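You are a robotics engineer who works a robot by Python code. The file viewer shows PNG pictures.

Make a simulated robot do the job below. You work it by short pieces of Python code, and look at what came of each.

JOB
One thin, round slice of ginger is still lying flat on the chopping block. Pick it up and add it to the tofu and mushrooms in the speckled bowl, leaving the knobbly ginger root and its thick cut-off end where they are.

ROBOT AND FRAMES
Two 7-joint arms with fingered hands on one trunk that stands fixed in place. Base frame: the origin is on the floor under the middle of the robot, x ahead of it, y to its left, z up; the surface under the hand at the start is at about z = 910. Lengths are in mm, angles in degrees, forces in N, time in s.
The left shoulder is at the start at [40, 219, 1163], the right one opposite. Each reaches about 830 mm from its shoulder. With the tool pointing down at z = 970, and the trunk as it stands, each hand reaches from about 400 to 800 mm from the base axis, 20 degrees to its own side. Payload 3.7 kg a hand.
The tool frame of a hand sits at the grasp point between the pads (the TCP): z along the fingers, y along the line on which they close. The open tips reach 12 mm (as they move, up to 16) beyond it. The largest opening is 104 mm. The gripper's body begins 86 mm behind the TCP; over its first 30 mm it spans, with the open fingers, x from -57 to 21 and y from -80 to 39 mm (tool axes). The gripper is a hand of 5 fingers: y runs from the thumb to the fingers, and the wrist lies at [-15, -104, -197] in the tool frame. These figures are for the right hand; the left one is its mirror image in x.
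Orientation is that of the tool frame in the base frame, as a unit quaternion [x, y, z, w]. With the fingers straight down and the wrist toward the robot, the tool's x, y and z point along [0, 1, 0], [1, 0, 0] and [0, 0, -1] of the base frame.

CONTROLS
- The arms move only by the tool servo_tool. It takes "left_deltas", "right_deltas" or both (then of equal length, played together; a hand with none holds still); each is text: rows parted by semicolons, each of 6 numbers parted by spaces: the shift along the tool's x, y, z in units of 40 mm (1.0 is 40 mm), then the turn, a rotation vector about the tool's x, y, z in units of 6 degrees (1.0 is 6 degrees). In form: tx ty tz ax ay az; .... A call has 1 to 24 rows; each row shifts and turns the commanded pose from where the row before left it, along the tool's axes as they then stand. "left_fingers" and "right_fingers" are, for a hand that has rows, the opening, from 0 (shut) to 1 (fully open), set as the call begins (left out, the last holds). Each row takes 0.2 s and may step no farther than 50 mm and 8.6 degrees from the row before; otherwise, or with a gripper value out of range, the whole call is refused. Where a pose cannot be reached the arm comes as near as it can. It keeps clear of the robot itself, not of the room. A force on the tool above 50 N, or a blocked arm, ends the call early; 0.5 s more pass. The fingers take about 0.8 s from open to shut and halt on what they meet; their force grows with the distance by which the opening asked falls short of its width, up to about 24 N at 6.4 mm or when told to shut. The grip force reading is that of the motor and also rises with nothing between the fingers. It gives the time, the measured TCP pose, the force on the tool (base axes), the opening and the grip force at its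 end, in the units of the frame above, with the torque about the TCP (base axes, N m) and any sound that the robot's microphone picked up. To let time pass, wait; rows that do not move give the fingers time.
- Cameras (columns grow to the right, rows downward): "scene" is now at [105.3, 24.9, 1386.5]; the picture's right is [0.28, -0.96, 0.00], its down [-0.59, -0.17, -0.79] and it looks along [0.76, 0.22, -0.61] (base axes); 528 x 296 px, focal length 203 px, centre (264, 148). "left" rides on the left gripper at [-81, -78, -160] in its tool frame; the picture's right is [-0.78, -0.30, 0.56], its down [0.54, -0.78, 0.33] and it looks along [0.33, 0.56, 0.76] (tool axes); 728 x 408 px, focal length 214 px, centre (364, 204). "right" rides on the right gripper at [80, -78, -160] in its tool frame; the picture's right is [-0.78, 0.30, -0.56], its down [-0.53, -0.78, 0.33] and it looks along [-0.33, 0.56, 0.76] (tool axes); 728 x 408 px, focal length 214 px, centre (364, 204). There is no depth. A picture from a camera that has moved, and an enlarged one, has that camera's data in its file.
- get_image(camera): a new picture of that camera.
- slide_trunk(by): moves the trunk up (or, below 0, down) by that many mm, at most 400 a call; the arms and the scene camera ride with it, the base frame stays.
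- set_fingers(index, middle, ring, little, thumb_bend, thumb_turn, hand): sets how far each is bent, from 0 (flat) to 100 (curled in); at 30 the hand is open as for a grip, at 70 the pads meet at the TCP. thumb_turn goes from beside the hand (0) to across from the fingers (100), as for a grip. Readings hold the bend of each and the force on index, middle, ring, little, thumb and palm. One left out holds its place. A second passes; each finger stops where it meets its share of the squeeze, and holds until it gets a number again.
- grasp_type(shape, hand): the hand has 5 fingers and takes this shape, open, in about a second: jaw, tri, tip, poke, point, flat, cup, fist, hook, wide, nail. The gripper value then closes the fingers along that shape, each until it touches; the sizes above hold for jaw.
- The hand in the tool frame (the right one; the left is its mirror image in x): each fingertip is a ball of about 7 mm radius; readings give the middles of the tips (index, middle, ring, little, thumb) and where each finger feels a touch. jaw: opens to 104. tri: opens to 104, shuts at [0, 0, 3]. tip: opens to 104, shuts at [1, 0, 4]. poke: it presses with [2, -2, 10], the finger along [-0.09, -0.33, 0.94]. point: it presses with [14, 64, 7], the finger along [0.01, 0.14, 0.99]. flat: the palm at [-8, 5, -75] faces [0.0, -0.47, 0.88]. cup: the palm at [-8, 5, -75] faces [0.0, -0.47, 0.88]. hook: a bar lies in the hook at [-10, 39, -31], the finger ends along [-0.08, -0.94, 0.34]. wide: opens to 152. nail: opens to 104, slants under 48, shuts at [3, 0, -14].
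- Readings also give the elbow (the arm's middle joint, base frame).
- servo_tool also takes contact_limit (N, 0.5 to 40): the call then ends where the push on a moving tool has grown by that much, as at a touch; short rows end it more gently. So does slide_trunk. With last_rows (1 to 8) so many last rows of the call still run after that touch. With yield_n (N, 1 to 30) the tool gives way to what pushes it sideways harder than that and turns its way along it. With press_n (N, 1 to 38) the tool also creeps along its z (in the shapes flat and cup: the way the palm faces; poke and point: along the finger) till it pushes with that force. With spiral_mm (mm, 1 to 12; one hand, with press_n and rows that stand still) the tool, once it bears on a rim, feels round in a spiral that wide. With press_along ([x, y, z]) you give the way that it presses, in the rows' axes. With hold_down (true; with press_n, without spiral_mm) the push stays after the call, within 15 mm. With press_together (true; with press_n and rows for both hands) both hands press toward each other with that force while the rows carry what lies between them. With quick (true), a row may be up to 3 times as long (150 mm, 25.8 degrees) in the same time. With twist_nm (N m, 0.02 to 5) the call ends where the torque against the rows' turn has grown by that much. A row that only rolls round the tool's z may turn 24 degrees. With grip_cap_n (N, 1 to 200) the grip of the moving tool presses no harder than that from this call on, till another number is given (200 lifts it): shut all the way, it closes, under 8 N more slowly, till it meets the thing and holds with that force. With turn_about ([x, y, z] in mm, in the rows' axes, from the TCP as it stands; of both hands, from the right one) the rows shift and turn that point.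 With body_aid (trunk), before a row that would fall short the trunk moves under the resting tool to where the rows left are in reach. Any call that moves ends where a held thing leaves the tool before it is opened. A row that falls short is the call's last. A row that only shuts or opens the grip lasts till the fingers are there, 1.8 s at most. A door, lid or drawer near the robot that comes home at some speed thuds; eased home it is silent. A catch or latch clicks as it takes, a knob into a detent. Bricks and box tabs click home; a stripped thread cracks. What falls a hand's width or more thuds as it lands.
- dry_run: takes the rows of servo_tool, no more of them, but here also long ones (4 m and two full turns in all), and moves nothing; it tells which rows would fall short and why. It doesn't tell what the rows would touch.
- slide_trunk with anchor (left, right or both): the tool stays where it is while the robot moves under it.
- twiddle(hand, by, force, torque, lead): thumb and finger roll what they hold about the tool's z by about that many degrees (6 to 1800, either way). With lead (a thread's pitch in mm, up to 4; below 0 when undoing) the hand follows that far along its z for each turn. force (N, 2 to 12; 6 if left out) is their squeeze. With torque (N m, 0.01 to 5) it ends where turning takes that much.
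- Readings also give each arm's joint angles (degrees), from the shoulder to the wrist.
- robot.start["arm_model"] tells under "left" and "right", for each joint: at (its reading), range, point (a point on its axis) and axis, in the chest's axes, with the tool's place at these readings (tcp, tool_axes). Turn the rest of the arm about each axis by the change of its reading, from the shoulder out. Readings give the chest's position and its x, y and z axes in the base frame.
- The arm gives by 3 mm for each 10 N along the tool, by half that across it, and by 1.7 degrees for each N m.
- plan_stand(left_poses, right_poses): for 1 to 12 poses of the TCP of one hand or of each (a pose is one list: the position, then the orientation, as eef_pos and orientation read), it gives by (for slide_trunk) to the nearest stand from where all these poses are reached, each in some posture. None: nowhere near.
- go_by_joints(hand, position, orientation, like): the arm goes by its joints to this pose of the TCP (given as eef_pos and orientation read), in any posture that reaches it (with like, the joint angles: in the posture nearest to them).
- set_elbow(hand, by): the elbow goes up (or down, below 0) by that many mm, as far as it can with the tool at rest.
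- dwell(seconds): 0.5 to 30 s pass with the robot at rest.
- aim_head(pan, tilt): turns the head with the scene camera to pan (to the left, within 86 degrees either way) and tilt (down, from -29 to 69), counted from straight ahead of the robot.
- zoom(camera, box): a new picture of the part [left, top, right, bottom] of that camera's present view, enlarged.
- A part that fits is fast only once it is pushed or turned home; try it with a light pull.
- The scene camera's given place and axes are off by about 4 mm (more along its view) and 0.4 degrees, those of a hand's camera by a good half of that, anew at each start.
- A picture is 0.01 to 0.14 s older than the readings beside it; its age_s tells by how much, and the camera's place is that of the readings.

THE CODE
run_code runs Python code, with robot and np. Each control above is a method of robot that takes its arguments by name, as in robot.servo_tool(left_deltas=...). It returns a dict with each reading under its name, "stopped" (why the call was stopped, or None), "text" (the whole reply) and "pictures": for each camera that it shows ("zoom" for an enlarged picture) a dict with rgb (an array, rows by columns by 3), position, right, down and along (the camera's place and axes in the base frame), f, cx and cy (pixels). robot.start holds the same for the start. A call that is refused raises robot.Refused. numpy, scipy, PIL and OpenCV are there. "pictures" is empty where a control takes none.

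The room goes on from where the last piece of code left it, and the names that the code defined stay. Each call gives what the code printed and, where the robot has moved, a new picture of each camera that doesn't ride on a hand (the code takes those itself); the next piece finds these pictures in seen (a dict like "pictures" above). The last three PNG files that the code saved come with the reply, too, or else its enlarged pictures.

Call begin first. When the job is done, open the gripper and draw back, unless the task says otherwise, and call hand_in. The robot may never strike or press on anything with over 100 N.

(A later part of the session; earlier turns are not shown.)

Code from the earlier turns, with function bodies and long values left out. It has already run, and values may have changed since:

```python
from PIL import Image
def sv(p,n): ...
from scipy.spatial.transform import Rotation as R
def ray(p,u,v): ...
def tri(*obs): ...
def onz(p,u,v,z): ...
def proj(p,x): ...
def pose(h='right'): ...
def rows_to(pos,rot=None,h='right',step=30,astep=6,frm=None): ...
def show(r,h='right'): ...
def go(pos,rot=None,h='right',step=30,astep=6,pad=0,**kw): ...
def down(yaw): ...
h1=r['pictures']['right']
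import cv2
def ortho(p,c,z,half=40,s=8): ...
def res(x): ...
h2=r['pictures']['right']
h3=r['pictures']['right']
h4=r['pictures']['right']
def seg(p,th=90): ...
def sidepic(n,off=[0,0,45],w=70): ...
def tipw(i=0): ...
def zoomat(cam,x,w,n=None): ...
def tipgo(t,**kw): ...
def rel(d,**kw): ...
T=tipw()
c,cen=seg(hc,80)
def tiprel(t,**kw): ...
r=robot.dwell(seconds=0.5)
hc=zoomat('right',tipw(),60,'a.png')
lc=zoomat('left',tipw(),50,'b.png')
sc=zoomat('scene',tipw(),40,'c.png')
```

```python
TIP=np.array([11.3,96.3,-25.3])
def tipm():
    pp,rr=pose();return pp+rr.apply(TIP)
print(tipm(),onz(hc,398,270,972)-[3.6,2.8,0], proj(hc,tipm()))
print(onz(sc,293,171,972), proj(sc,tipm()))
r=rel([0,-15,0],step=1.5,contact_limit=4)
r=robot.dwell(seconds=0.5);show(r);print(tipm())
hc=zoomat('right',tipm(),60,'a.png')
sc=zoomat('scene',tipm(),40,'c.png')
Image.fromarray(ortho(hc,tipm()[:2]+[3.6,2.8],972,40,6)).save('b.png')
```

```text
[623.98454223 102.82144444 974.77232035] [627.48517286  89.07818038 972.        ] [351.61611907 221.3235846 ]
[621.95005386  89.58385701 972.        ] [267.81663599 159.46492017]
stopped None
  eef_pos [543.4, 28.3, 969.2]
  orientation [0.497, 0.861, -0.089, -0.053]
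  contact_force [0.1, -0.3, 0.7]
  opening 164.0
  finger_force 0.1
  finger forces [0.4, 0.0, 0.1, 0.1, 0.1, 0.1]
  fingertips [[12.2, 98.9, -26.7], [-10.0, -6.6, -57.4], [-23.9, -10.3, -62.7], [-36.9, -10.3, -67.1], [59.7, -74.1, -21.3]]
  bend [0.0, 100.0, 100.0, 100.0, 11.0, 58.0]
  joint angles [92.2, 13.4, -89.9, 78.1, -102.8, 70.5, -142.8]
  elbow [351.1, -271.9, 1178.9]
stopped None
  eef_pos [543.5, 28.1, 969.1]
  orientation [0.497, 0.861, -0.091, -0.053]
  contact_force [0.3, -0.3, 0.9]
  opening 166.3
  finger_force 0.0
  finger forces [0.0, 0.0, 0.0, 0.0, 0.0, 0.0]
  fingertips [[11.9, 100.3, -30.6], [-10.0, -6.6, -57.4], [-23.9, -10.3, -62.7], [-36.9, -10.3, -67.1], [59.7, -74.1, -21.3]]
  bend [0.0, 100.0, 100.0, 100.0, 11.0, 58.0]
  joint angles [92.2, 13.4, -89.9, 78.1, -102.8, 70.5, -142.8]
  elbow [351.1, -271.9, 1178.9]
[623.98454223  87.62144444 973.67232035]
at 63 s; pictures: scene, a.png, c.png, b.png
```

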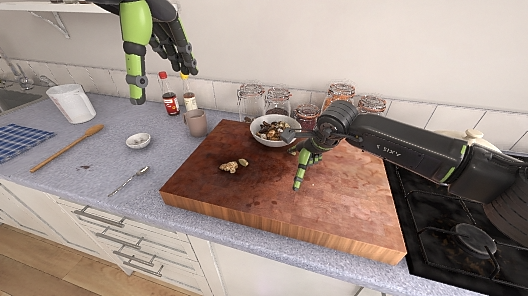

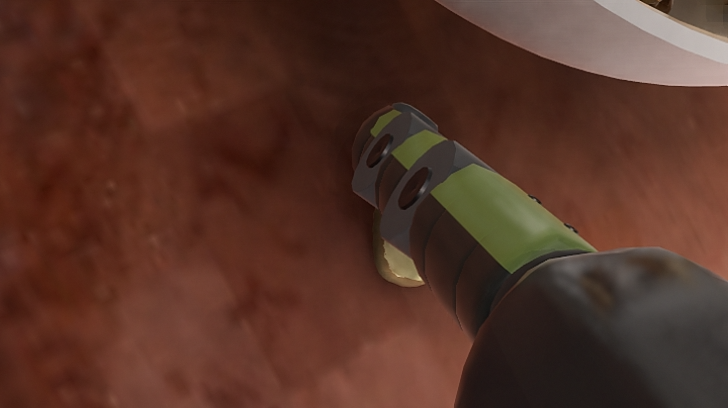

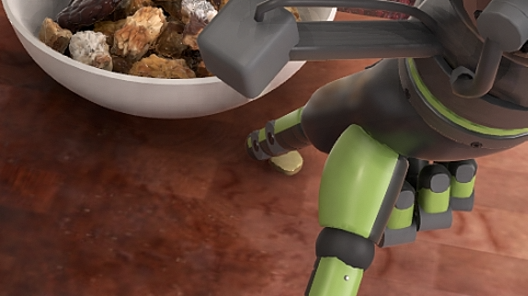

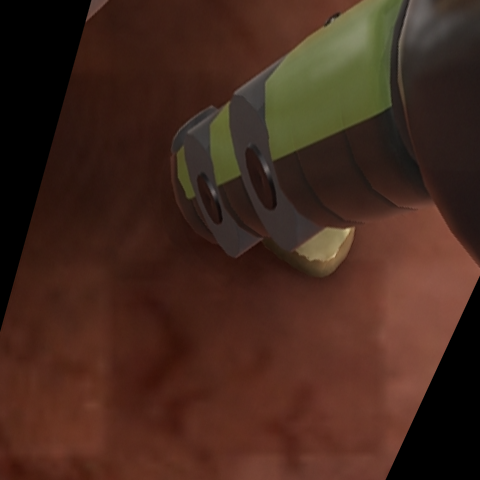

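```python
print(tipw())
r=rel([1.0,0,-2.4],step=0.6,contact_limit=1.5)
r=rel([0,-20,0],step=1.5,contact_limit=4)
r=robot.dwell(seconds=0.5);show(r);print(tipw())
hc=zoomat('right',tipm(),60,'a.png')
sc=zoomat('scene',tipm(),40,'c.png')
Image.fromarray(ortho(hc,tipw()[:2]+[3.6,2.8],972,40,6)).save('b.png')
```

```text
[628.03488904  90.64915451 978.01716355]
stopped stopped in row 3 (right hand): the force on the tool changed by as much as was asked; the commanded pose now lies on the row's line, as far along as the tool got
  eef_pos [544.3, 27.4, 970.9]
  orientation [0.499, 0.861, -0.086, -0.052]
  contact_force [0.7, -0.9, 2.3]
  opening 159.9
  finger_force 0.5
  finger forces [2.4, 0.0, 0.1, 0.0, 0.0, 0.1]
  fingertips [[12.6, 95.1, -22.6], [-10.0, -6.6, -57.4], [-23.9, -10.3, -62.7], [-36.9, -10.3, -67.1], [59.7, -74.1, -21.3]]
  bend [1.0, 100.0, 100.0, 100.0, 11.0, 58.0]
  joint angles [92.3, 13.6, -89.8, 78.4, -103.0, 70.3, -142.6]
  elbow [354.3, -275.5, 1179.8]
stopped None
  eef_pos [543.0, 9.5, 970.3]
  orientation [0.497, 0.861, -0.09, -0.053]
  contact_force [0.4, -0.3, -0.1]
  opening 164.1
  finger_force 0.1
  finger forces [0.0, 0.0, 0.1, 0.0, 0.0, 0.1]
  fingertips [[12.0, 98.7, -27.7], [-10.0, -6.6, -57.4], [-23.9, -10.3, -62.7], [-36.9, -10.3, -67.1], [59.7, -74.1, -21.3]]
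  bend [0.0, 100.0, 100.0, 100.0, 11.0, 58.0]
  joint angles [92.3, 16.6, -89.7, 80.5, -102.5, 70.5, -143.7]
  elbow [350.1, -293.0, 1177.5]
stopped None
  eef_pos [543.4, 9.4, 970.3]
  orientation [0.497, 0.861, -0.089, -0.053]
  contact_force [-0.2, 0.3, 0.8]
  opening 161.4
  finger_force 0.0
  finger forces [0.8, 0.0, 0.1, 0.0, 0.0, 0.0]
  fingertips [[11.8, 96.3, -25.3], [-10.0, -6.6, -57.4], [-23.9, -10.3, -62.7], [-36.9, -10.3, -67.1], [59.7, -74.1, -21.3]]
  bend [0.0, 100.0, 100.0, 100.0, 11.0, 58.0]
  joint angles [92.2, 16.6, -89.7, 80.5, -102.5, 70.4, -143.6]
  elbow [349.4, -289.0, 1179.4]
[623.63775989  69.32102096 975.2389406 ]
at 68 s; pictures: scene, a.png, c.png, b.png
```

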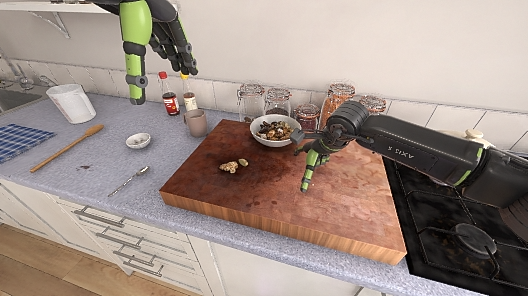

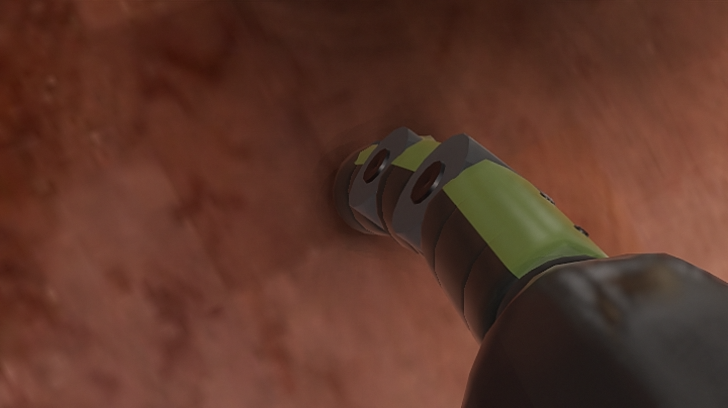

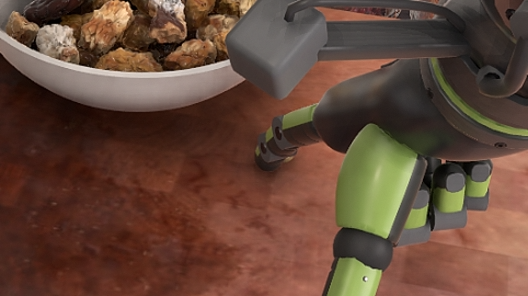

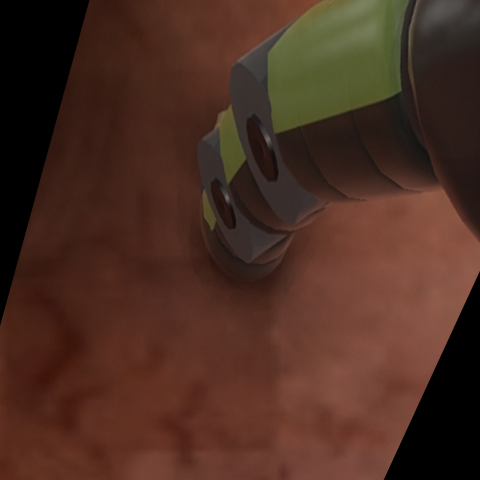

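```python
r=rel([-6,-2,4],step=2)
r=rel([-16,-10,14],step=5)
r=robot.dwell(seconds=0.5);show(r);print(tipw())
hc=zoomat('right',[637,68,972],60,'a.png')
sc=zoomat('scene',[637,68,972],40,'c.png')
Image.fromarray(ortho(hc,[637+3.6,68+2.8],972,40,6)).save('b.png')
```

```text
stopped None
  eef_pos [537.5, 5.7, 973.3]
  orientation [0.497, 0.861, -0.09, -0.053]
  contact_force [0.0, 0.1, -0.5]
  opening 162.3
  finger_force 0.1
  finger forces [0.1, 0.0, 0.1, 0.0, 0.1, 0.0]
  fingertips [[11.2, 96.9, -25.9], [-10.0, -6.6, -57.4], [-23.9, -10.3, -62.7], [-36.9, -10.3, -67.1], [59.7, -74.1, -21.3]]
  bend [0.0, 100.0, 100.0, 100.0, 11.0, 58.0]
  joint angles [92.6, 17.4, -89.6, 82.3, -102.4, 71.0, -142.7]
  elbow [348.3, -296.8, 1178.9]
stopped None
  eef_pos [521.5, -2.8, 987.9]
  orientation [0.497, 0.861, -0.089, -0.053]
  contact_force [0.1, -0.1, 0.1]
  opening 161.9
  finger_force 0.1
  finger forces [0.0, 0.1, 0.0, 0.0, 0.0, 0.0]
  fingertips [[11.2, 96.9, -25.9], [-10.0, -6.6, -57.4], [-23.9, -10.3, -62.7], [-36.9, -10.3, -67.1], [59.7, -74.1, -21.3]]
  bend [0.0, 100.0, 100.0, 100.0, 11.0, 58.0]
  joint angles [94.2, 20.3, -88.9, 87.6, -101.8, 72.8, -140.4]
  elbow [344.4, -310.9, 1190.7]
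stopped None
  eef_pos [521.1, -3.1, 987.6]
  orientation [0.497, 0.861, -0.09, -0.053]
  contact_force [-0.2, -0.4, 0.2]
  opening 161.9
  finger_force 0.1
  finger forces [0.1, 0.0, 0.0, 0.1, 0.1, 0.1]
  fingertips [[11.2, 96.9, -25.9], [-10.0, -6.6, -57.4], [-23.9, -10.3, -62.7], [-36.9, -10.3, -67.1], [59.7, -74.1, -21.3]]
  bend [0.0, 100.0, 100.0, 100.0, 11.0, 58.0]
  joint angles [94.2, 20.4, -88.9, 87.8, -101.8, 72.8, -140.4]
  elbow [343.1, -311.8, 1188.0]
[602.25289575  56.6733294  992.8169534 ]
at 71 s; pictures: scene, a.png, c.png, b.png
```

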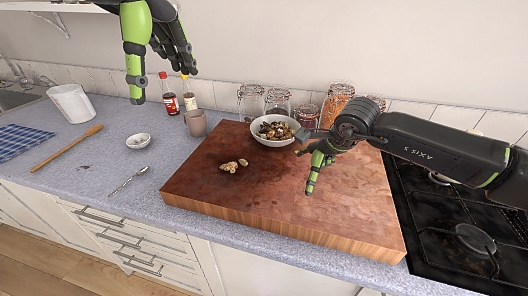

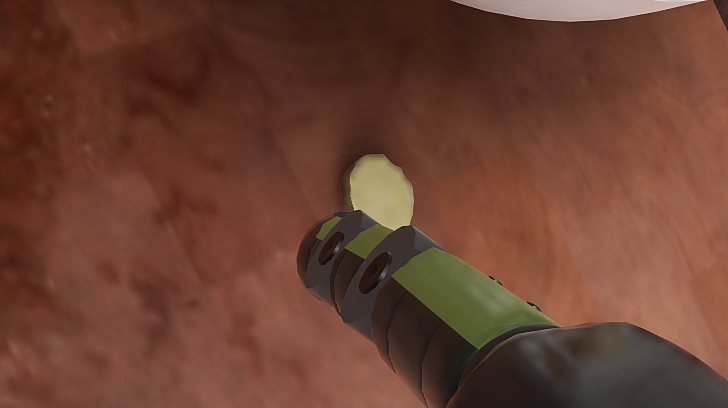

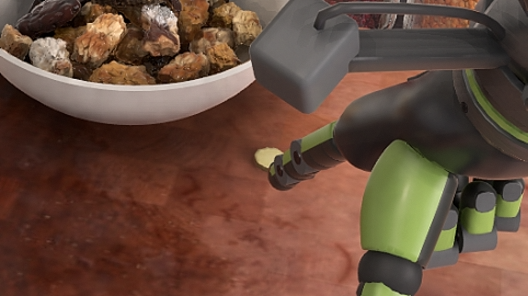

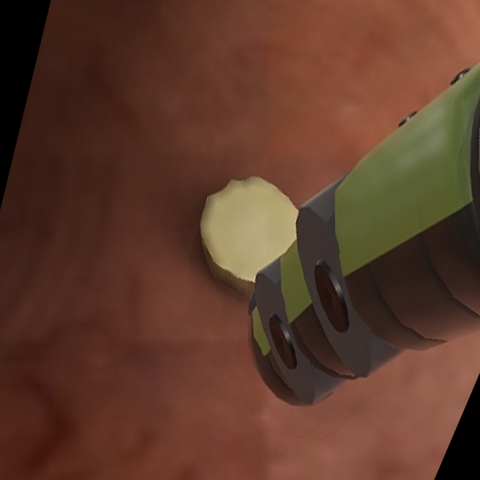

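```python
def tiprel(t,**kw): return rel(np.array(t)-tipm(),**kw)
r=tiprel([625,80,988],step=5,contact_limit=2.5)
r=tiprel([643,85,984],step=2,contact_limit=2.0)
r=robot.dwell(seconds=0.5);print(tipm())
r=tiprel([643,85,974.5],step=0.8,contact_limit=1.5)
r=robot.dwell(seconds=0.5);show(r);print(tipm(),tipw())
hc=zoomat('right',tipm(),60,'a.png')
sc=zoomat('scene',tipm(),40,'c.png')
Image.fromarray(ortho(hc,tipm()[:2]+[3.6,2.8],972,40,6)).save('b.png')
```

```text
stopped None
  eef_pos [544.6, 21.6, 984.2]
  orientation [0.497, 0.861, -0.09, -0.054]
  contact_force [0.1, 0.6, -0.4]
  opening 161.9
  finger_force 0.1
  finger forces [0.0, 0.1, 0.1, 0.1, 0.0, 0.0]
  fingertips [[11.2, 96.9, -25.9], [-10.0, -6.6, -57.4], [-23.9, -10.3, -62.7], [-36.9, -10.3, -67.1], [59.7, -74.1, -21.3]]
  bend [0.0, 100.0, 100.0, 100.0, 11.0, 58.0]
  joint angles [93.5, 14.7, -89.0, 78.6, -101.4, 71.8, -143.9]
  elbow [349.4, -280.4, 1183.9]
stopped None
  eef_pos [563.3, 23.4, 979.4]
  orientation [0.497, 0.861, -0.09, -0.053]
  contact_force [-0.5, 0.3, 0.2]
  opening 161.9
  finger_force 0.0
  finger forces [0.0, 0.0, 0.0, 0.0, 0.0, 0.1]
  fingertips [[11.2, 96.9, -25.9], [-10.0, -6.6, -57.4], [-23.9, -10.3, -62.7], [-36.9, -10.3, -67.1], [59.7, -74.1, -21.3]]
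  bend [0.0, 100.0, 100.0, 100.0, 11.0, 58.0]
  joint angles [92.7, 12.2, -88.9, 72.4, -100.9, 70.8, -147.6]
  elbow [352.4, -269.8, 1181.9]
[643.78621611  82.90487111 984.154927  ]
stopped None
  eef_pos [562.7, 25.6, 968.1]
  orientation [0.497, 0.861, -0.09, -0.053]
  contact_force [0.4, 0.3, -0.2]
  opening 164.6
  finger_force 0.1
  finger forces [0.0, 0.0, 0.0, 0.1, 0.0, 0.0]
  fingertips [[12.7, 98.5, -28.9], [-10.0, -6.6, -57.4], [-23.9, -10.3, -62.7], [-36.9, -10.3, -67.1], [59.7, -74.1, -21.3]]
  bend [0.0, 100.0, 100.0, 100.0, 11.0, 58.0]
  joint angles [91.9, 11.9, -89.5, 72.7, -101.8, 69.9, -146.9]
  elbow [353.1, -265.6, 1176.5]
stopped None
  eef_pos [562.6, 25.9, 968.5]
  orientation [0.497, 0.861, -0.089, -0.053]
  contact_force [0.4, 0.4, 0.1]
  opening 162.4
  finger_force 0.4
  finger forces [0.9, 0.0, 0.1, 0.0, 0.0, 0.0]
  fingertips [[12.3, 96.4, -26.3], [-10.0, -6.6, -57.4], [-23.9, -10.3, -62.7], [-36.9, -10.3, -67.1], [59.7, -74.1, -21.3]]
  bend [0.0, 100.0, 100.0, 100.0, 11.0, 58.0]
  joint angles [91.9, 11.9, -89.4, 72.7, -101.8, 69.9, -146.9]
  elbow [353.1, -265.6, 1176.5]
[643.08770684  85.3879799  973.43753929] [642.85243369  86.40369868 974.39824835]
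at 79 s; pictures: scene, a.png, c.png, b.png
```

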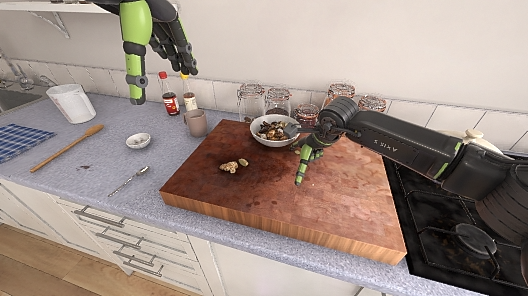

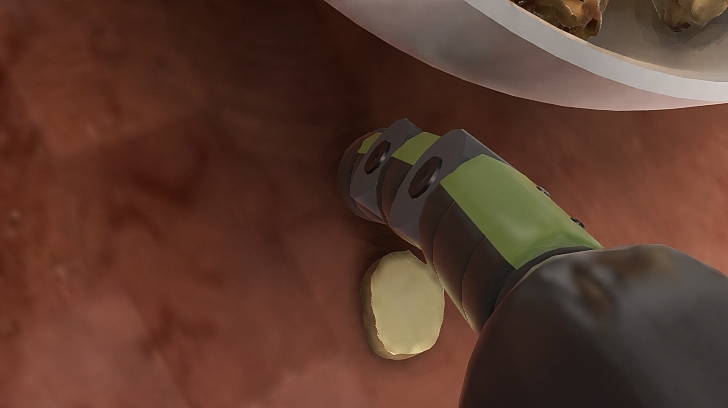

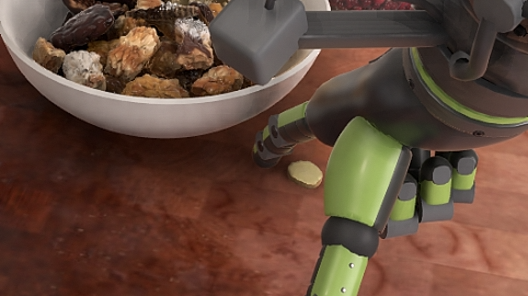

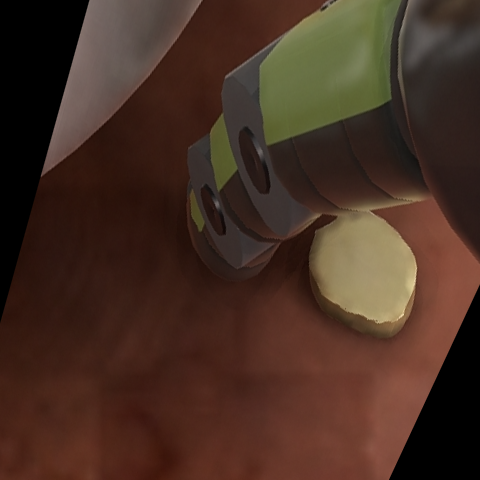

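```python
r=rel([-4.2,-23,0],step=1.5,contact_limit=4)
r=robot.dwell(seconds=0.5);print(tipm(),tipw())
hc=zoomat('right',tipm(),60,'a.png')
sc=zoomat('scene',tipm(),40,'c.png')
Image.fromarray(ortho(hc,tipm()[:2]+[3.6,2.8],972,40,6)).save('b.png')
```

```text
stopped None
  eef_pos [559.2, 3.7, 969.6]
  orientation [0.497, 0.862, -0.088, -0.053]
  contact_force [0.0, 0.1, 2.5]
  opening 162.0
  finger_force 0.6
  finger forces [1.7, 0.0, 0.1, 0.0, 0.0, 0.0]
  fingertips [[12.6, 96.7, -24.6], [-10.0, -6.6, -57.4], [-23.9, -10.3, -62.7], [-36.9, -10.3, -67.1], [59.7, -74.1, -21.3]]
  bend [0.0, 100.0, 100.0, 100.0, 11.0, 58.0]
  joint angles [91.9, 16.1, -89.4, 76.8, -101.8, 69.8, -147.0]
  elbow [351.1, -287.8, 1178.8]
[639.62930204  63.24986458 974.73916347] [639.19211518  64.50222745 973.97728756]
at 84 s; pictures: scene, a.png, c.png, b.png
```

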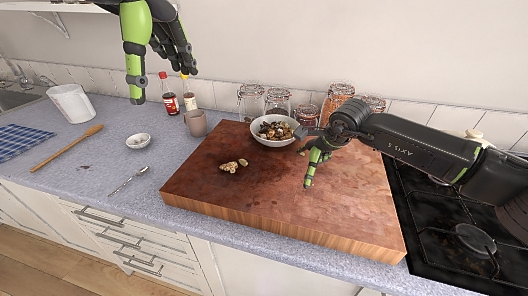

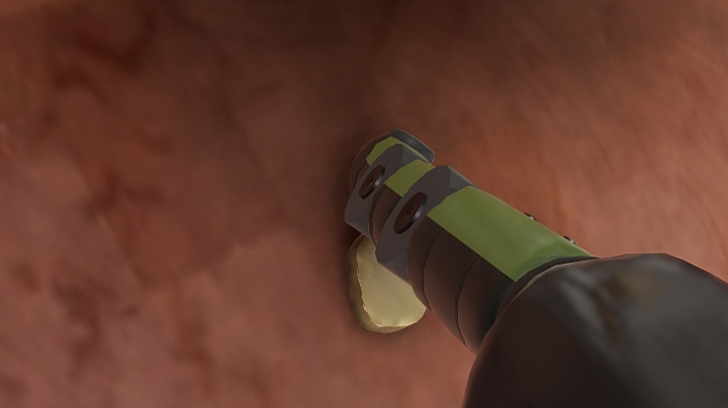

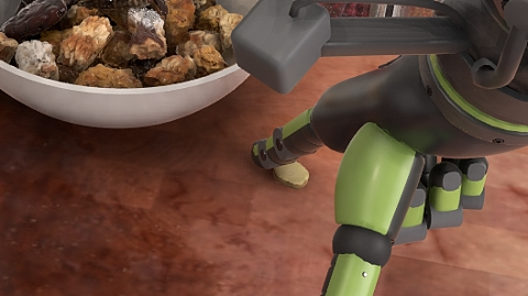

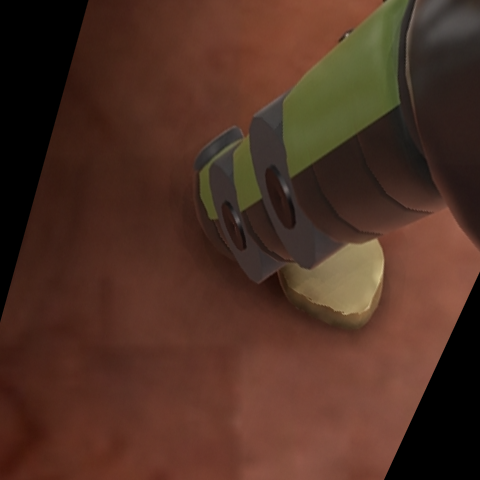

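```python
r=rel([-8.5,-21,0],step=1.5,contact_limit=4)
r=rel([0,4,3],step=2)
r=rel([0,0,20],step=5)
r=rel([-25,-15,50],step=15)
r=robot.dwell(seconds=0.5);print(tipm(),tipw())
hc=zoomat('right',[627,28,972],60,'a.png')
sc=zoomat('scene',[627,28,972],60,'c.png')
Image.fromarray(ortho(hc,[630,30],972,40,6)).save('b.png')
```

```text
stopped None
  eef_pos [548.8, -17.0, 969.6]
  orientation [0.498, 0.861, -0.087, -0.053]
  contact_force [1.1, 0.2, 1.9]
  opening 160.4
  finger_force 1.3
  finger forces [2.2, 0.1, 0.0, 0.0, 0.0, 0.0]
  fingertips [[12.0, 94.7, -23.8], [-10.0, -6.6, -57.4], [-23.9, -10.3, -62.7], [-36.9, -10.3, -67.1], [59.7, -74.1, -21.3]]
  bend [1.0, 100.0, 100.0, 100.0, 11.0, 58.0]
  joint angles [92.0, 20.3, -89.4, 81.7, -102.0, 69.9, -146.2]
  elbow [344.8, -311.1, 1177.5]
stopped None
  eef_pos [550.3, -13.4, 972.0]
  orientation [0.497, 0.861, -0.09, -0.053]
  contact_force [-0.7, -0.3, 0.0]
  opening 161.8
  finger_force 0.1
  finger forces [0.1, 0.1, 0.1, 0.1, 0.0, 0.0]
  fingertips [[12.0, 96.8, -25.3], [-10.0, -6.6, -57.4], [-23.9, -10.3, -62.7], [-36.9, -10.3, -67.1], [59.7, -74.1, -21.3]]
  bend [0.0, 100.0, 100.0, 100.0, 11.0, 58.0]
  joint angles [92.3, 19.6, -89.3, 81.0, -101.6, 70.5, -146.3]
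  elbow [346.1, -305.1, 1180.5]
stopped None
  eef_pos [549.2, -13.0, 993.4]
  orientation [0.497, 0.861, -0.09, -0.054]
  contact_force [-0.2, 0.4, -0.5]
  opening 161.8
  finger_force 0.0
  finger forces [0.1, 0.1, 0.1, 0.0, 0.0, 0.0]
  fingertips [[12.0, 96.8, -25.3], [-10.0, -6.6, -57.4], [-23.9, -10.3, -62.7], [-36.9, -10.3, -67.1], [59.7, -74.1, -21.3]]
  bend [0.0, 100.0, 100.0, 100.0, 11.0, 58.0]
  joint angles [94.0, 19.3, -88.3, 80.5, -100.0, 72.3, -146.9]
  elbow [344.4, -305.1, 1190.2]
stopped None
  eef_pos [523.9, -29.0, 1042.8]
  orientation [0.497, 0.861, -0.089, -0.054]
  contact_force [0.0, -0.4, 0.7]
  opening 161.8
  finger_force 0.2
  finger forces [0.0, 0.0, 0.0, 0.1, 0.1, 0.1]
  fingertips [[12.0, 96.8, -25.3], [-10.0, -6.6, -57.4], [-23.9, -10.3, -62.7], [-36.9, -10.3, -67.1], [59.7, -74.1, -21.3]]
  bend [0.0, 100.0, 100.0, 100.0, 11.0, 58.0]
  joint angles [98.7, 23.5, -85.6, 87.3, -96.6, 77.4, -144.7]
  elbow [335.7, -324.6, 1213.7]
[ 604.40674482   30.46876598 1047.65797399] [ 604.48039527   31.31994071 1047.55758877]
at 91 s; pictures: scene, a.png, c.png, b.png
```

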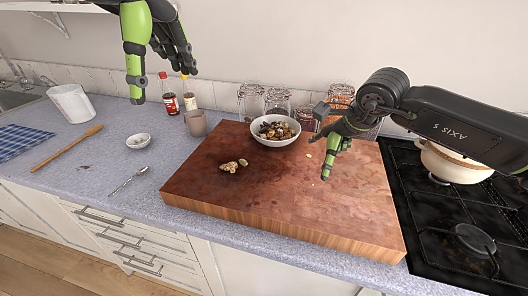

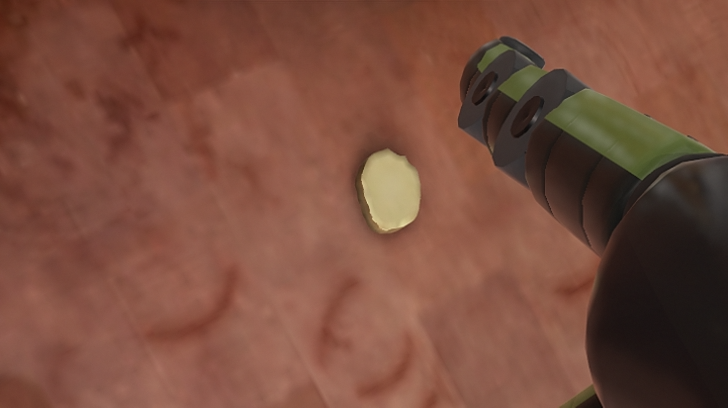

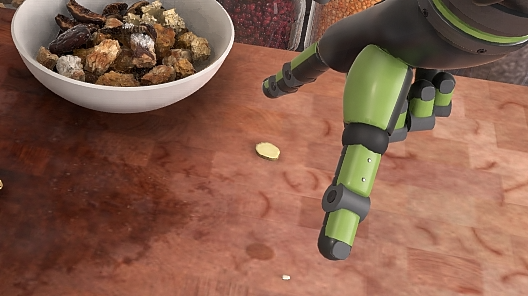

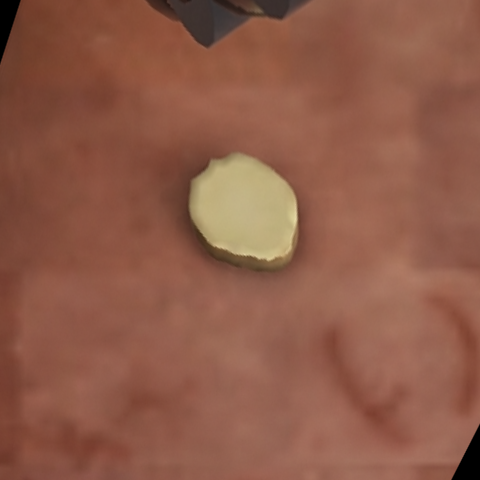

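```python
def seg2(p,x,rad_mm=14,th=110):
    im=p['rgb'].astype(int)
    m=((im[...,1]>0.88*im[...,0])&(im[...,1]>th)&(im[...,1]-im[...,2]>22)&(im[...,2]>0.55*im[...,1])).astype(np.uint8)
    u,v=proj(p,x);rp=rad_mm*p['f']/((np.array(x)-p['position'])@p['along'])*1.3
    yy,xx=np.mgrid[:m.shape[0],:m.shape[1]];m&=((xx-u)**2+(yy-v)**2<rp**2).astype(np.uint8)
    cs,_=cv2.findContours(m,cv2.RETR_EXTERNAL,cv2.CHAIN_APPROX_NONE)
    c=max(cs,key=cv2.contourArea);M=cv2.moments(c)
    return c[:,0,:],(M['m10']/M['m00']+.5,M['m01']/M['m00']+.5)
c,cen=seg2(hc,[635,29,972]);Pc=np.array([onz(hc,u+.5,v+.5,972)[:2] for u,v in c])
print(onz(hc,*cen,972).round(1),[(a,round(float(np.ptp(Pc@[np.cos(np.radians(a)),np.sin(np.radians(a))])),1)) for a in range(-90,90,10)])
OBS=[(hc,*cen)]
r=rel([0,0,35],step=15)
r=robot.grasp_type(shape='nail',hand='right');show(r)
r=go([628,26,1070],down(-35),right_fingers=0.26,step=20)
r=robot.dwell(seconds=0.8);show(r)
hd=zoomat('right',[632,27,972],60,'a.png');c,cen=seg2(hd,[632,27,972]);OBS.append((hd,*cen));print(onz(hd,*cen,972))
r=go([629,26,1010],down(-35),step=10,contact_limit=3)
r=robot.dwell(seconds=0.8);show(r)
he=zoomat('right',[632,27,985],60,'b.png')
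sv(robot.get_image(camera='right')['pictures']['right'],'c.png')
```

```text
[635.1  29.2 972. ] [(-90, 17.4), (-80, 17.1), (-70, 16.5), (-60, 16.1), (-50, 15.8), (-40, 15.4), (-30, 15.4), (-20, 15.6), (-10, 16.2), (0, 17.1), (10, 17.8), (20, 18.3), (30, 18.7), (40, 19.1), (50, 19.1), (60, 18.9), (70, 18.3), (80, 17.8)]
stopped None
  eef_pos [525.1, -29.8, 1079.0]
  orientation [0.497, 0.861, -0.09, -0.053]
  contact_force [-0.8, -1.2, 0.2]
  opening 162.2
  finger_force 0.1
  finger forces [0.0, 0.0, 0.0, 0.0, 0.0, 0.1]
  fingertips [[12.0, 96.8, -25.3], [-10.0, -6.6, -57.4], [-23.9, -10.3, -62.7], [-36.9, -10.3, -67.1], [59.7, -74.1, -21.3]]
  bend [0.0, 100.0, 100.0, 100.0, 11.0, 58.0]
  joint angles [101.8, 22.5, -83.6, 84.8, -93.7, 80.7, -146.3]
  elbow [330.6, -321.7, 1231.9]
stopped None
  eef_pos [525.0, -30.1, 1078.8]
  orientation [0.497, 0.861, -0.09, -0.054]
  contact_force [0.0, -0.1, 0.0]
  opening 97.1
  finger_force 0.0
  finger forces [0.1, 0.1, 0.0, 0.0, 0.0, 0.0]
  fingertips [[1.2, 58.9, 1.9], [-8.8, -3.7, -48.1], [-25.7, -9.1, -58.9], [-37.7, -8.5, -63.5], [2.7, -59.6, 1.9]]
  bend [30.0, 94.0, 97.0, 97.0, 29.0, 96.0]
  joint angles [101.8, 22.5, -83.7, 84.9, -93.7, 80.7, -146.2]
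  elbow [330.6, -321.7, 1231.9]
stopped None
  eef_pos [627.9, 27.2, 1069.3]
  orientation [0.888, 0.46, 0.001, -0.002]
  contact_force [0.2, 0.7, -0.4]
  opening 26.6
  finger_force 0.1
  finger forces [0.1, 0.0, 0.0, 0.0, 0.1, 0.0]
  fingertips [[2.3, 21.6, -14.1], [-8.6, -4.0, -47.2], [-24.7, -6.6, -55.0], [-36.0, -8.2, -62.5], [2.5, -21.1, -15.5]]
  bend [71.0, 93.0, 95.0, 96.0, 50.0, 100.0]
  joint angles [104.0, -9.0, -95.7, 44.5, -111.8, 92.3, -93.6]
  elbow [341.1, -150.0, 1238.9]
stopped None
  eef_pos [628.0, 27.3, 1069.5]
  orientation [0.887, 0.461, 0.002, 0.0]
  contact_force [1.1, 0.3, 0.8]
  opening 26.6
  finger_force 0.0
  finger forces [0.0, 0.0, 0.0, 0.0, 0.0, 0.0]
  fingertips [[2.3, 21.6, -14.1], [-8.6, -4.0, -47.2], [-24.7, -6.6, -55.0], [-36.0, -8.2, -62.5], [2.5, -21.1, -15.5]]
  bend [71.0, 93.0, 95.0, 96.0, 50.0, 100.0]
  joint angles [104.0, -9.0, -95.7, 44.5, -111.8, 92.3, -93.6]
  elbow [341.1, -150.0, 1238.9]
[633.42385022  28.18656046 972.        ]
stopped None
  eef_pos [629.3, 26.2, 1010.1]
  orientation [0.887, 0.461, 0.002, 0.0]
  contact_force [0.5, -0.3, 0.7]
  opening 26.6
  finger_force 0.1
  finger forces [0.0, 0.0, 0.1, 0.1, 0.0, 0.0]
  fingertips [[2.3, 21.6, -14.1], [-8.6, -4.0, -47.2], [-24.7, -6.6, -55.0], [-36.0, -8.2, -62.5], [2.5, -21.1, -15.5]]
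  bend [71.0, 93.0, 95.0, 96.0, 50.0, 100.0]
  joint angles [98.7, -7.5, -97.4, 48.2, -115.1, 89.4, -89.2]
  elbow [349.5, -159.7, 1205.4]
stopped None
  eef_pos [629.4, 26.3, 1010.2]
  orientation [0.887, 0.461, 0.002, 0.0]
  contact_force [-0.1, -0.1, 0.1]
  opening 26.6
  finger_force 0.0
  finger forces [0.1, 0.0, 0.1, 0.0, 0.0, 0.1]
  fingertips [[2.3, 21.6, -14.1], [-8.6, -4.0, -47.2], [-24.7, -6.6, -55.0], [-36.0, -8.2, -62.5], [2.5, -21.1, -15.5]]
  bend [71.0, 93.0, 95.0, 96.0, 50.0, 100.0]
  joint angles [98.7, -7.6, -97.4, 48.2, -115.0, 89.4, -89.3]
  elbow [349.5, -159.7, 1205.4]
at 101 s; pictures: scene, a.png, b.png, c.png
```

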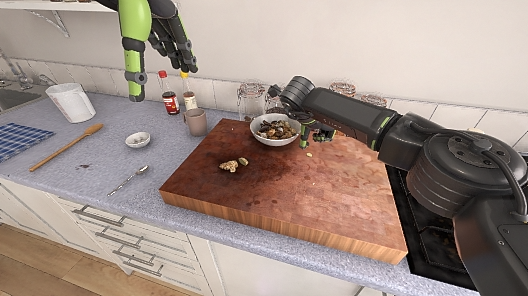

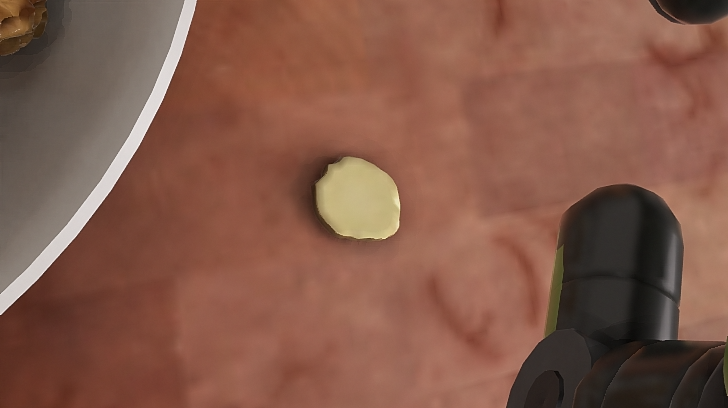

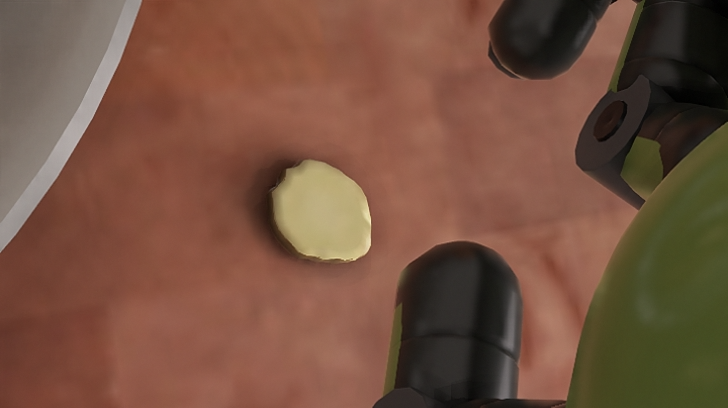

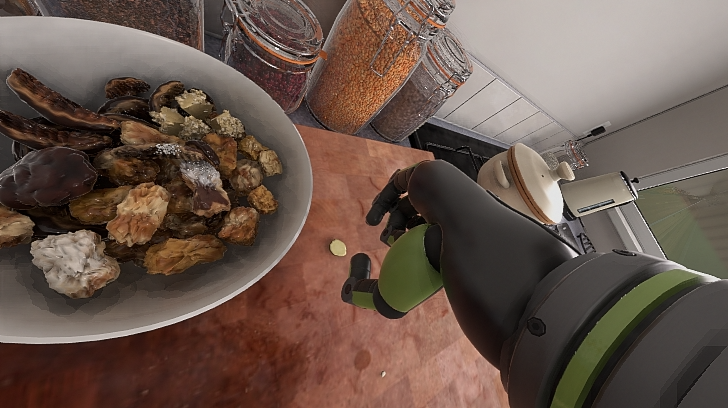

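```python
c,cen=seg2(he,[633,28,972]);OBS.append((he,*cen));print(cen,onz(he,*cen,972),onz(he,*cen,971),tri(*OBS))
print(proj(he,tipw(0)),proj(he,tipw(4)),tipw(0),tipw(4))
off=((proj(he,tipw(0))-[535,33])+(proj(he,tipw(4))-[461,298]))/2;print(off,onz(he,*(cen+off),971.5))
se=zoomat('scene',[632,27,995],30,'a.png');print(proj(se,tipw(0)),proj(se,tipw(4)),proj(se,[632,27,972]))
le=zoomat('left',[632,27,995],45,'b.png');print(proj(le,tipw(0)),proj(le,tipw(4)),proj(le,[632,27,972]))
```

```text
(324.9950659908421, 213.6912632532628) [633.45643016  27.80861089 972.        ] [633.56479597  27.25915942 971.        ] (array([633.2,  29.1, 974.4]), [0.1, 0.1, 0.0])
[543.1095517   38.58946551] [459.21357378 306.01462973] [ 648.34889472   15.74367584 1024.34791183] [ 613.51352475   40.44265491 1025.66981629]
[3.16156274 6.80204762] [632.30003743  27.16216488 971.5       ]
[317.26340444  64.35878307] [235.3655037  105.91587077] [259.39388499 201.86236185]
[354.524215    84.72916522] [341.49376352 208.96396602] [381.26316953 257.99056163]
at 101 s; pictures: a.png, b.png
```

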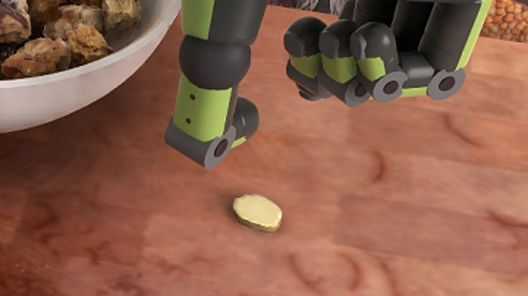

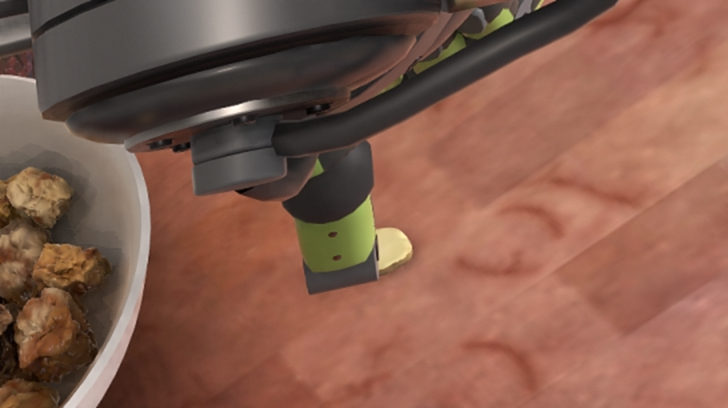

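```python
r=rel([1.4,-0.9,-44],step=4,contact_limit=2.5)
r=robot.dwell(seconds=0.8);show(r);print(tipw(0),tipw(4),(tipw(0)+tipw(4))/2)
hf=zoomat('right',[632,27,975],60,'a.png')
mid=(tipw(0)+tipw(4))/2
print(proj(hf,[mid[0],mid[1],971.5])-off)
se=zoomat('scene',[632,27,985],30,'b.png')
c,cen=seg2(hf,[633,28,972],th=80);print(cen,onz(hf,*(cen+off),971.5))
```

```text
stopped None
  eef_pos [630.5, 25.4, 964.1]
  orientation [0.887, 0.461, 0.0, -0.001]
  contact_force [0.4, -0.1, 0.0]
  opening 26.6
  finger_force 0.0
  finger forces [0.0, 0.0, 0.1, 0.1, 0.0, 0.1]
  fingertips [[2.3, 21.6, -14.1], [-8.6, -4.0, -47.2], [-24.7, -6.6, -55.0], [-36.0, -8.2, -62.5], [2.5, -21.1, -15.5]]
  bend [71.0, 93.0, 95.0, 96.0, 50.0, 100.0]
  joint angles [92.8, -7.3, -97.0, 48.5, -120.0, 87.3, -87.3]
  elbow [348.3, -157.8, 1178.8]
stopped None
  eef_pos [629.8, 25.6, 966.3]
  orientation [0.887, 0.461, 0.0, -0.001]
  contact_force [0.9, 1.2, 0.1]
  opening 26.6
  finger_force 0.1
  finger forces [0.0, 0.1, 0.1, 0.1, 0.1, 0.0]
  fingertips [[2.3, 21.6, -14.1], [-8.6, -4.0, -47.2], [-24.7, -6.6, -55.0], [-36.0, -8.2, -62.5], [2.5, -21.1, -15.5]]
  bend [71.0, 93.0, 95.0, 96.0, 50.0, 100.0]
  joint angles [92.9, -7.3, -97.0, 48.5, -120.0, 87.4, -87.3]
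  elbow [348.3, -157.8, 1178.8]
[648.81203483  15.04473992 980.3637483 ] [613.98282372  39.74367757 981.83973357] [631.39742928  27.39420874 981.10174093]
[350.2778693  211.15982209]
(330.89250744997867, 186.81039804171988) [635.16143383  29.85934988 971.5       ]
at 104 s; pictures: scene, a.png, b.png
```

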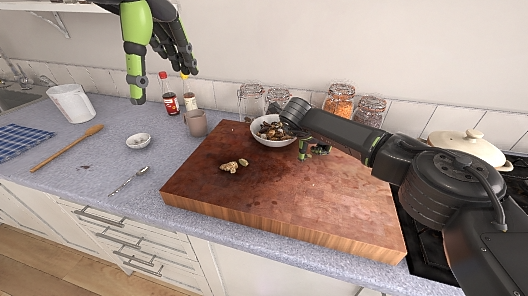

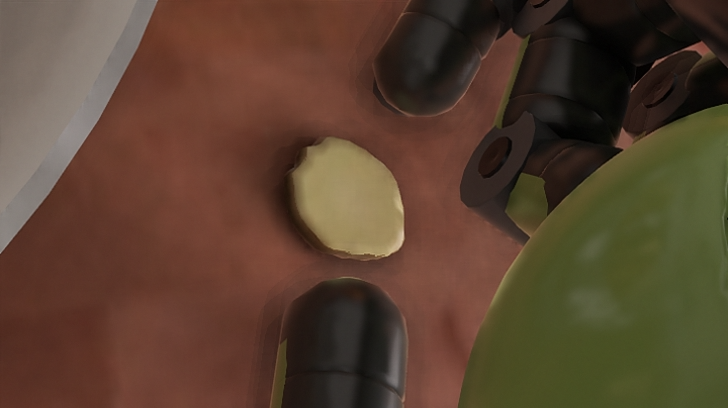

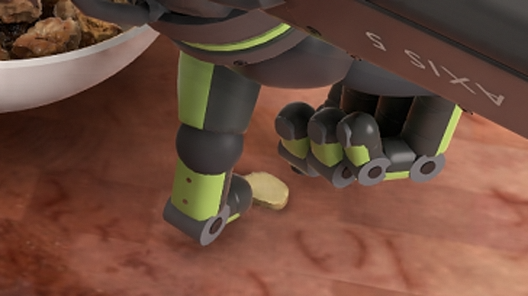

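```python
s_=onz(hf,*(np.array([349,198])+off),971.5);print(s_,mid)
d=s_-mid;d[2]=-2
r=rel(d,step=2)
r=robot.servo_tool(right_deltas=';'.join(['0 0 0 0 0 0']*8),press_n=3);show(r);print(tipw(0),tipw(4),(tipw(0)+tipw(4))/2)
hg=zoomat('right',[632,27,975],60,'a.png')
mid=(tipw(0)+tipw(4))/2
print(proj(hg,[mid[0],mid[1],971.5])-off)
se=zoomat('scene',[632,27,985],30,'b.png')
```

```text
[633.24280588  27.15119966 971.5       ] [631.39742928  27.39420874 981.10174093]
stopped None
  eef_pos [631.6, 25.2, 964.5]
  orientation [0.887, 0.461, 0.0, -0.001]
  contact_force [0.0, 0.4, 0.5]
  opening 26.6
  finger_force 0.1
  finger forces [0.0, 0.0, 0.1, 0.0, 0.0, 0.0]
  fingertips [[2.3, 21.6, -14.1], [-8.6, -4.0, -47.2], [-24.7, -6.6, -55.0], [-36.0, -8.2, -62.5], [2.5, -21.1, -15.5]]
  bend [71.0, 93.0, 95.0, 96.0, 50.0, 100.0]
  joint angles [92.7, -7.7, -97.1, 47.6, -120.0, 87.0, -87.6]
  elbow [348.7, -156.3, 1180.1]
stopped None
  eef_pos [631.5, 25.8, 961.0]
  orientation [0.887, 0.461, 0.001, 0.0]
  contact_force [1.8, 1.4, 3.6]
  opening 27.7
  finger_force 0.2
  finger forces [4.3, 0.0, 0.0, 0.0, 0.1, 0.1]
  fingertips [[2.3, 21.6, -14.1], [-8.6, -4.0, -47.2], [-24.7, -6.6, -55.0], [-36.0, -8.2, -62.5], [2.9, -22.5, -14.8]]
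  bend [71.0, 93.0, 95.0, 96.0, 50.0, 100.0]
  joint angles [92.5, -7.5, -97.3, 48.0, -120.2, 86.8, -87.3]
  elbow [355.3, -161.6, 1180.4]
[650.47398966  15.25671841 975.1239842 ] [614.72635358  41.08945773 975.78435891] [632.60017162  28.17308807 975.45417156]
[339.59581397 201.30649916]
at 107 s; pictures: scene, a.png, b.png
```

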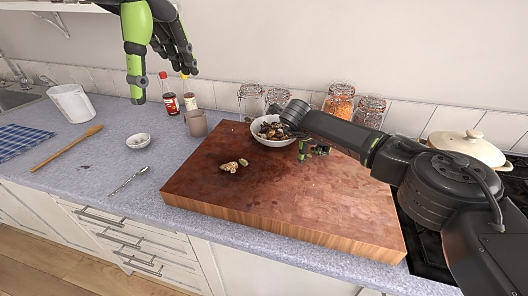

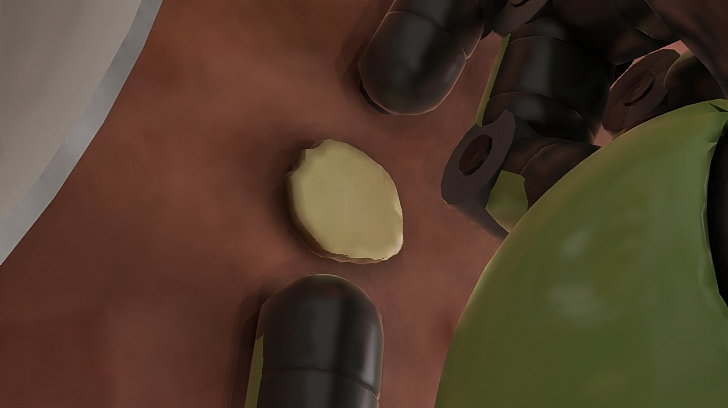

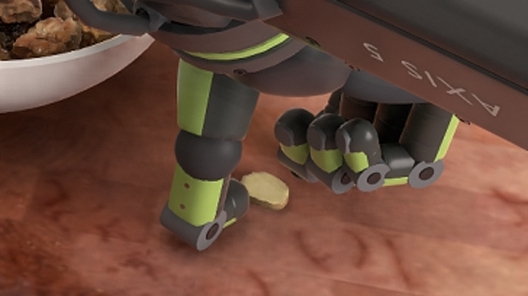

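```python
r=robot.servo_tool(right_deltas=';'.join(['0 0 0 0 0 0']*8),right_fingers=0,grip_cap_n=5,press_n=3);show(r)
hg=zoomat('right',[632,27,975],60,'a.png')
se=zoomat('scene',[632,27,985],30,'b.png')
```

```text
stopped None
  eef_pos [631.3, 25.9, 961.4]
  orientation [0.887, 0.461, 0.001, -0.001]
  contact_force [-1.0, 0.7, 3.3]
  opening 10.6
  finger_force 5.2
  finger forces [5.4, 0.0, 0.0, 0.0, 5.5, 0.0]
  fingertips [[3.9, 12.2, -13.9], [-9.3, -3.5, -57.0], [-24.5, -5.3, -64.1], [-37.1, -6.1, -69.3], [2.8, -14.2, -14.9]]
  bend [74.0, 100.0, 100.0, 100.0, 50.0, 100.0]
  joint angles [92.6, -7.7, -97.2, 47.5, -120.1, 86.8, -87.6]
  elbow [352.2, -155.2, 1177.8]
at 110 s; pictures: scene, a.png, b.png
```

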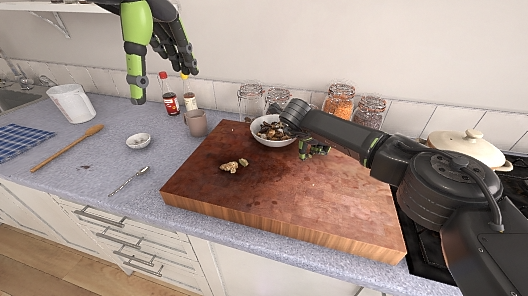

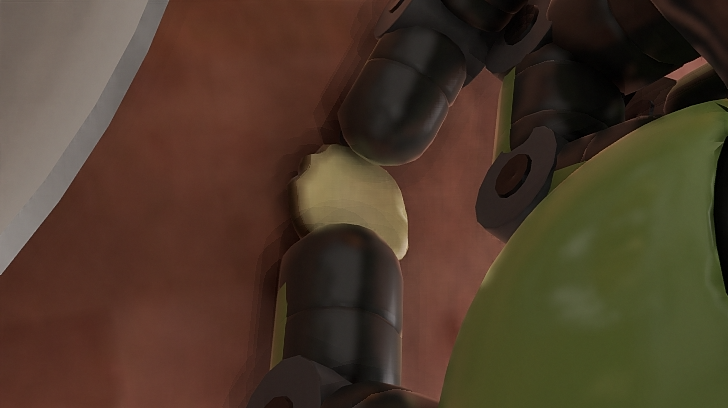

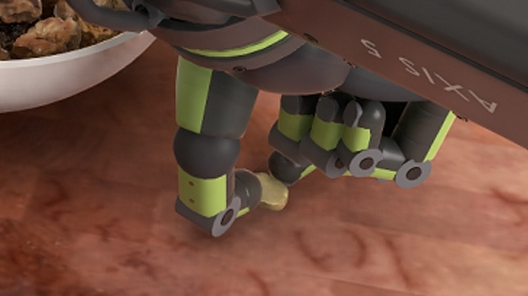

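```python
r=robot.servo_tool(right_deltas='0 0 -0.1 0 0 0;0 0 -0.1 0 0 0;0 0 -0.2 0 0 0;0 0 -0.2 0 0 0;0 0 0 0 0 0;0 0 0 0 0 0');show(r)
mid=(tipw(0)+tipw(4))/2
hg=zoomat('right',mid,60,'a.png')
se=zoomat('scene',mid,30,'b.png')
```

```text
stopped None
  eef_pos [631.6, 25.7, 984.7]
  orientation [0.887, 0.461, -0.001, 0.0]
  contact_force [-0.1, -0.1, -1.2]
  opening 10.1
  finger_force 4.7
  finger forces [4.1, 0.0, 0.0, 0.0, 3.9, 0.1]
  fingertips [[2.7, 11.9, -13.6], [-9.3, -3.5, -57.0], [-24.5, -5.3, -64.1], [-37.1, -6.1, -69.3], [2.8, -14.2, -14.9]]
  bend [74.0, 100.0, 100.0, 100.0, 50.0, 100.0]
  joint angles [94.8, -7.6, -96.3, 47.8, -118.9, 88.4, -88.7]
  elbow [350.8, -154.7, 1191.7]
at 111 s; pictures: scene, a.png, b.png
```

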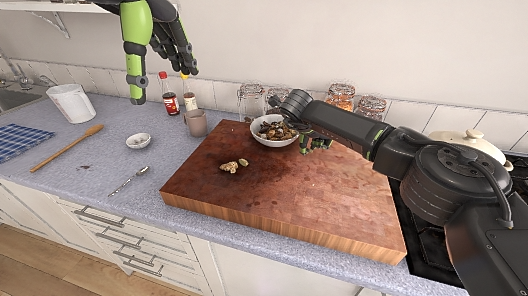

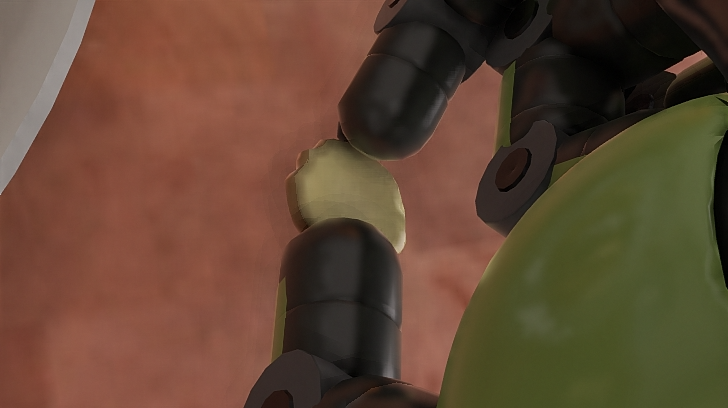

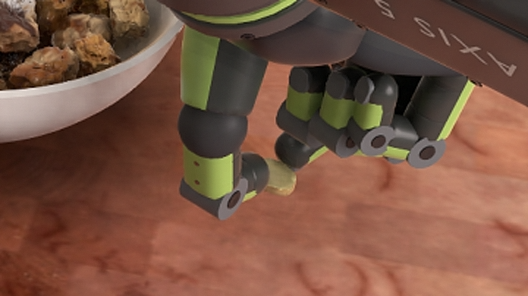

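```python
r=rel([0,0,72],step=8)
print('white tofu',tri((h1,234,114),(h4,246,126),(h2,58,360)))
print('centre piece',tri((h1,297,130),(h4,303,133),(h2,128,246),(h3,95,215)))
print('orange piece',tri((h1,264,118),(h4,272,128),(h2,87,302),(h3,15,305)))
print('mushroom',tri((h1,259,92),(h4,265,103),(h2,10,290)))
for yaw,pit,tg in ((20,0,[680,145]),(30,0,[675,140]),(25,10,[682,148]),(25,18,[685,150])):
    Rb=down(yaw)*R.from_euler('x',-pit,degrees=True)
    a=rows_to(tg+[1055],Rb,astep=9,step=50)
    b=rows_to(tg+[1005],Rb,frm=(np.array(tg+[1055.]),Rb))
    print(yaw,pit,robot.dry_run(right_deltas=';'.join(a+b))['text'])
```

```text
stopped None
  eef_pos [631.8, 24.5, 1056.7]
  orientation [0.887, 0.461, 0.0, 0.0]
  contact_force [-0.5, -0.3, 0.0]
  opening 10.1
  finger_force 5.2
  finger forces [3.9, 0.1, 0.0, 0.0, 3.8, 0.0]
  fingertips [[2.7, 11.9, -13.6], [-9.3, -3.5, -57.0], [-24.5, -5.3, -64.1], [-37.1, -6.1, -69.3], [2.8, -14.2, -14.9]]
  bend [74.0, 100.0, 100.0, 100.0, 50.0, 100.0]
  joint angles [101.6, -8.7, -93.4, 44.2, -115.3, 92.6, -94.1]
  elbow [345.8, -150.8, 1228.0]
white tofu (array([ 642. ,  187.1, 1006.3]), [1.1, 1.1, 0.1])
centre piece (array([ 690.9,  139.4, 1009.7]), [2.9, 3.1, 0.9, 2.3])
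orange piece (array([ 665.5,  168.8, 1007.7]), [0.8, 0.6, 0.9, 0.1])
mushroom (array([ 688.6,  196.2, 1006.4]), [3.6, 3.2, 6.6])
20 0 right hand would fall short: row 6, 7 (row 6: joint 2 at its end (1 is at the shoulder); short by 17.0 mm and 7.0 degrees; no clear posture reaches the last pose from here; it does with the tool turned by [27.0, -13.0, 0.0] degrees about the base axes; with body_aid the robot looks for a place from which the rows are in reach)
right fingertips at the last pose, as now bent (base frame): [[690.0, 152.0, 1019.0], [680.0, 136.0, 1063.0], [683.0, 120.0, 1070.0], [687.0, 108.0, 1075.0], [666.0, 143.0, 1021.0]]
30 0 right hand would fall short: row 7, 8 (row 7: joint 2 at its end (1 is at the shoulder); short by 6.0 mm and 3.0 degrees; no clear posture reaches the last pose from here; it does with the tool turned by [29.0, -8.0, 0.0] degrees about the base axes; with body_aid the robot looks for a place from which the rows are in reach)
right fingertips at the last pose, as now bent (base frame): [[684.0, 149.0, 1019.0], [677.0, 131.0, 1063.0], [683.0, 116.0, 1070.0], [688.0, 105.0, 1075.0], [661.0, 136.0, 1021.0]]
25 10 every row is in reach
right fingertips at the last pose, as now bent (base frame): [[689.0, 155.0, 1021.0], [674.0, 135.0, 1062.0], [678.0, 119.0, 1068.0], [681.0, 107.0, 1073.0], [666.0, 144.0, 1018.0]]
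25 18 every row is in reach
right fingertips at the last pose, as now bent (base frame): [[690.0, 156.0, 1022.0], [670.0, 133.0, 1059.0], [673.0, 117.0, 1065.0], [676.0, 105.0, 1070.0], [667.0, 145.0, 1016.0]]
at 114 s; pictures: scene
```

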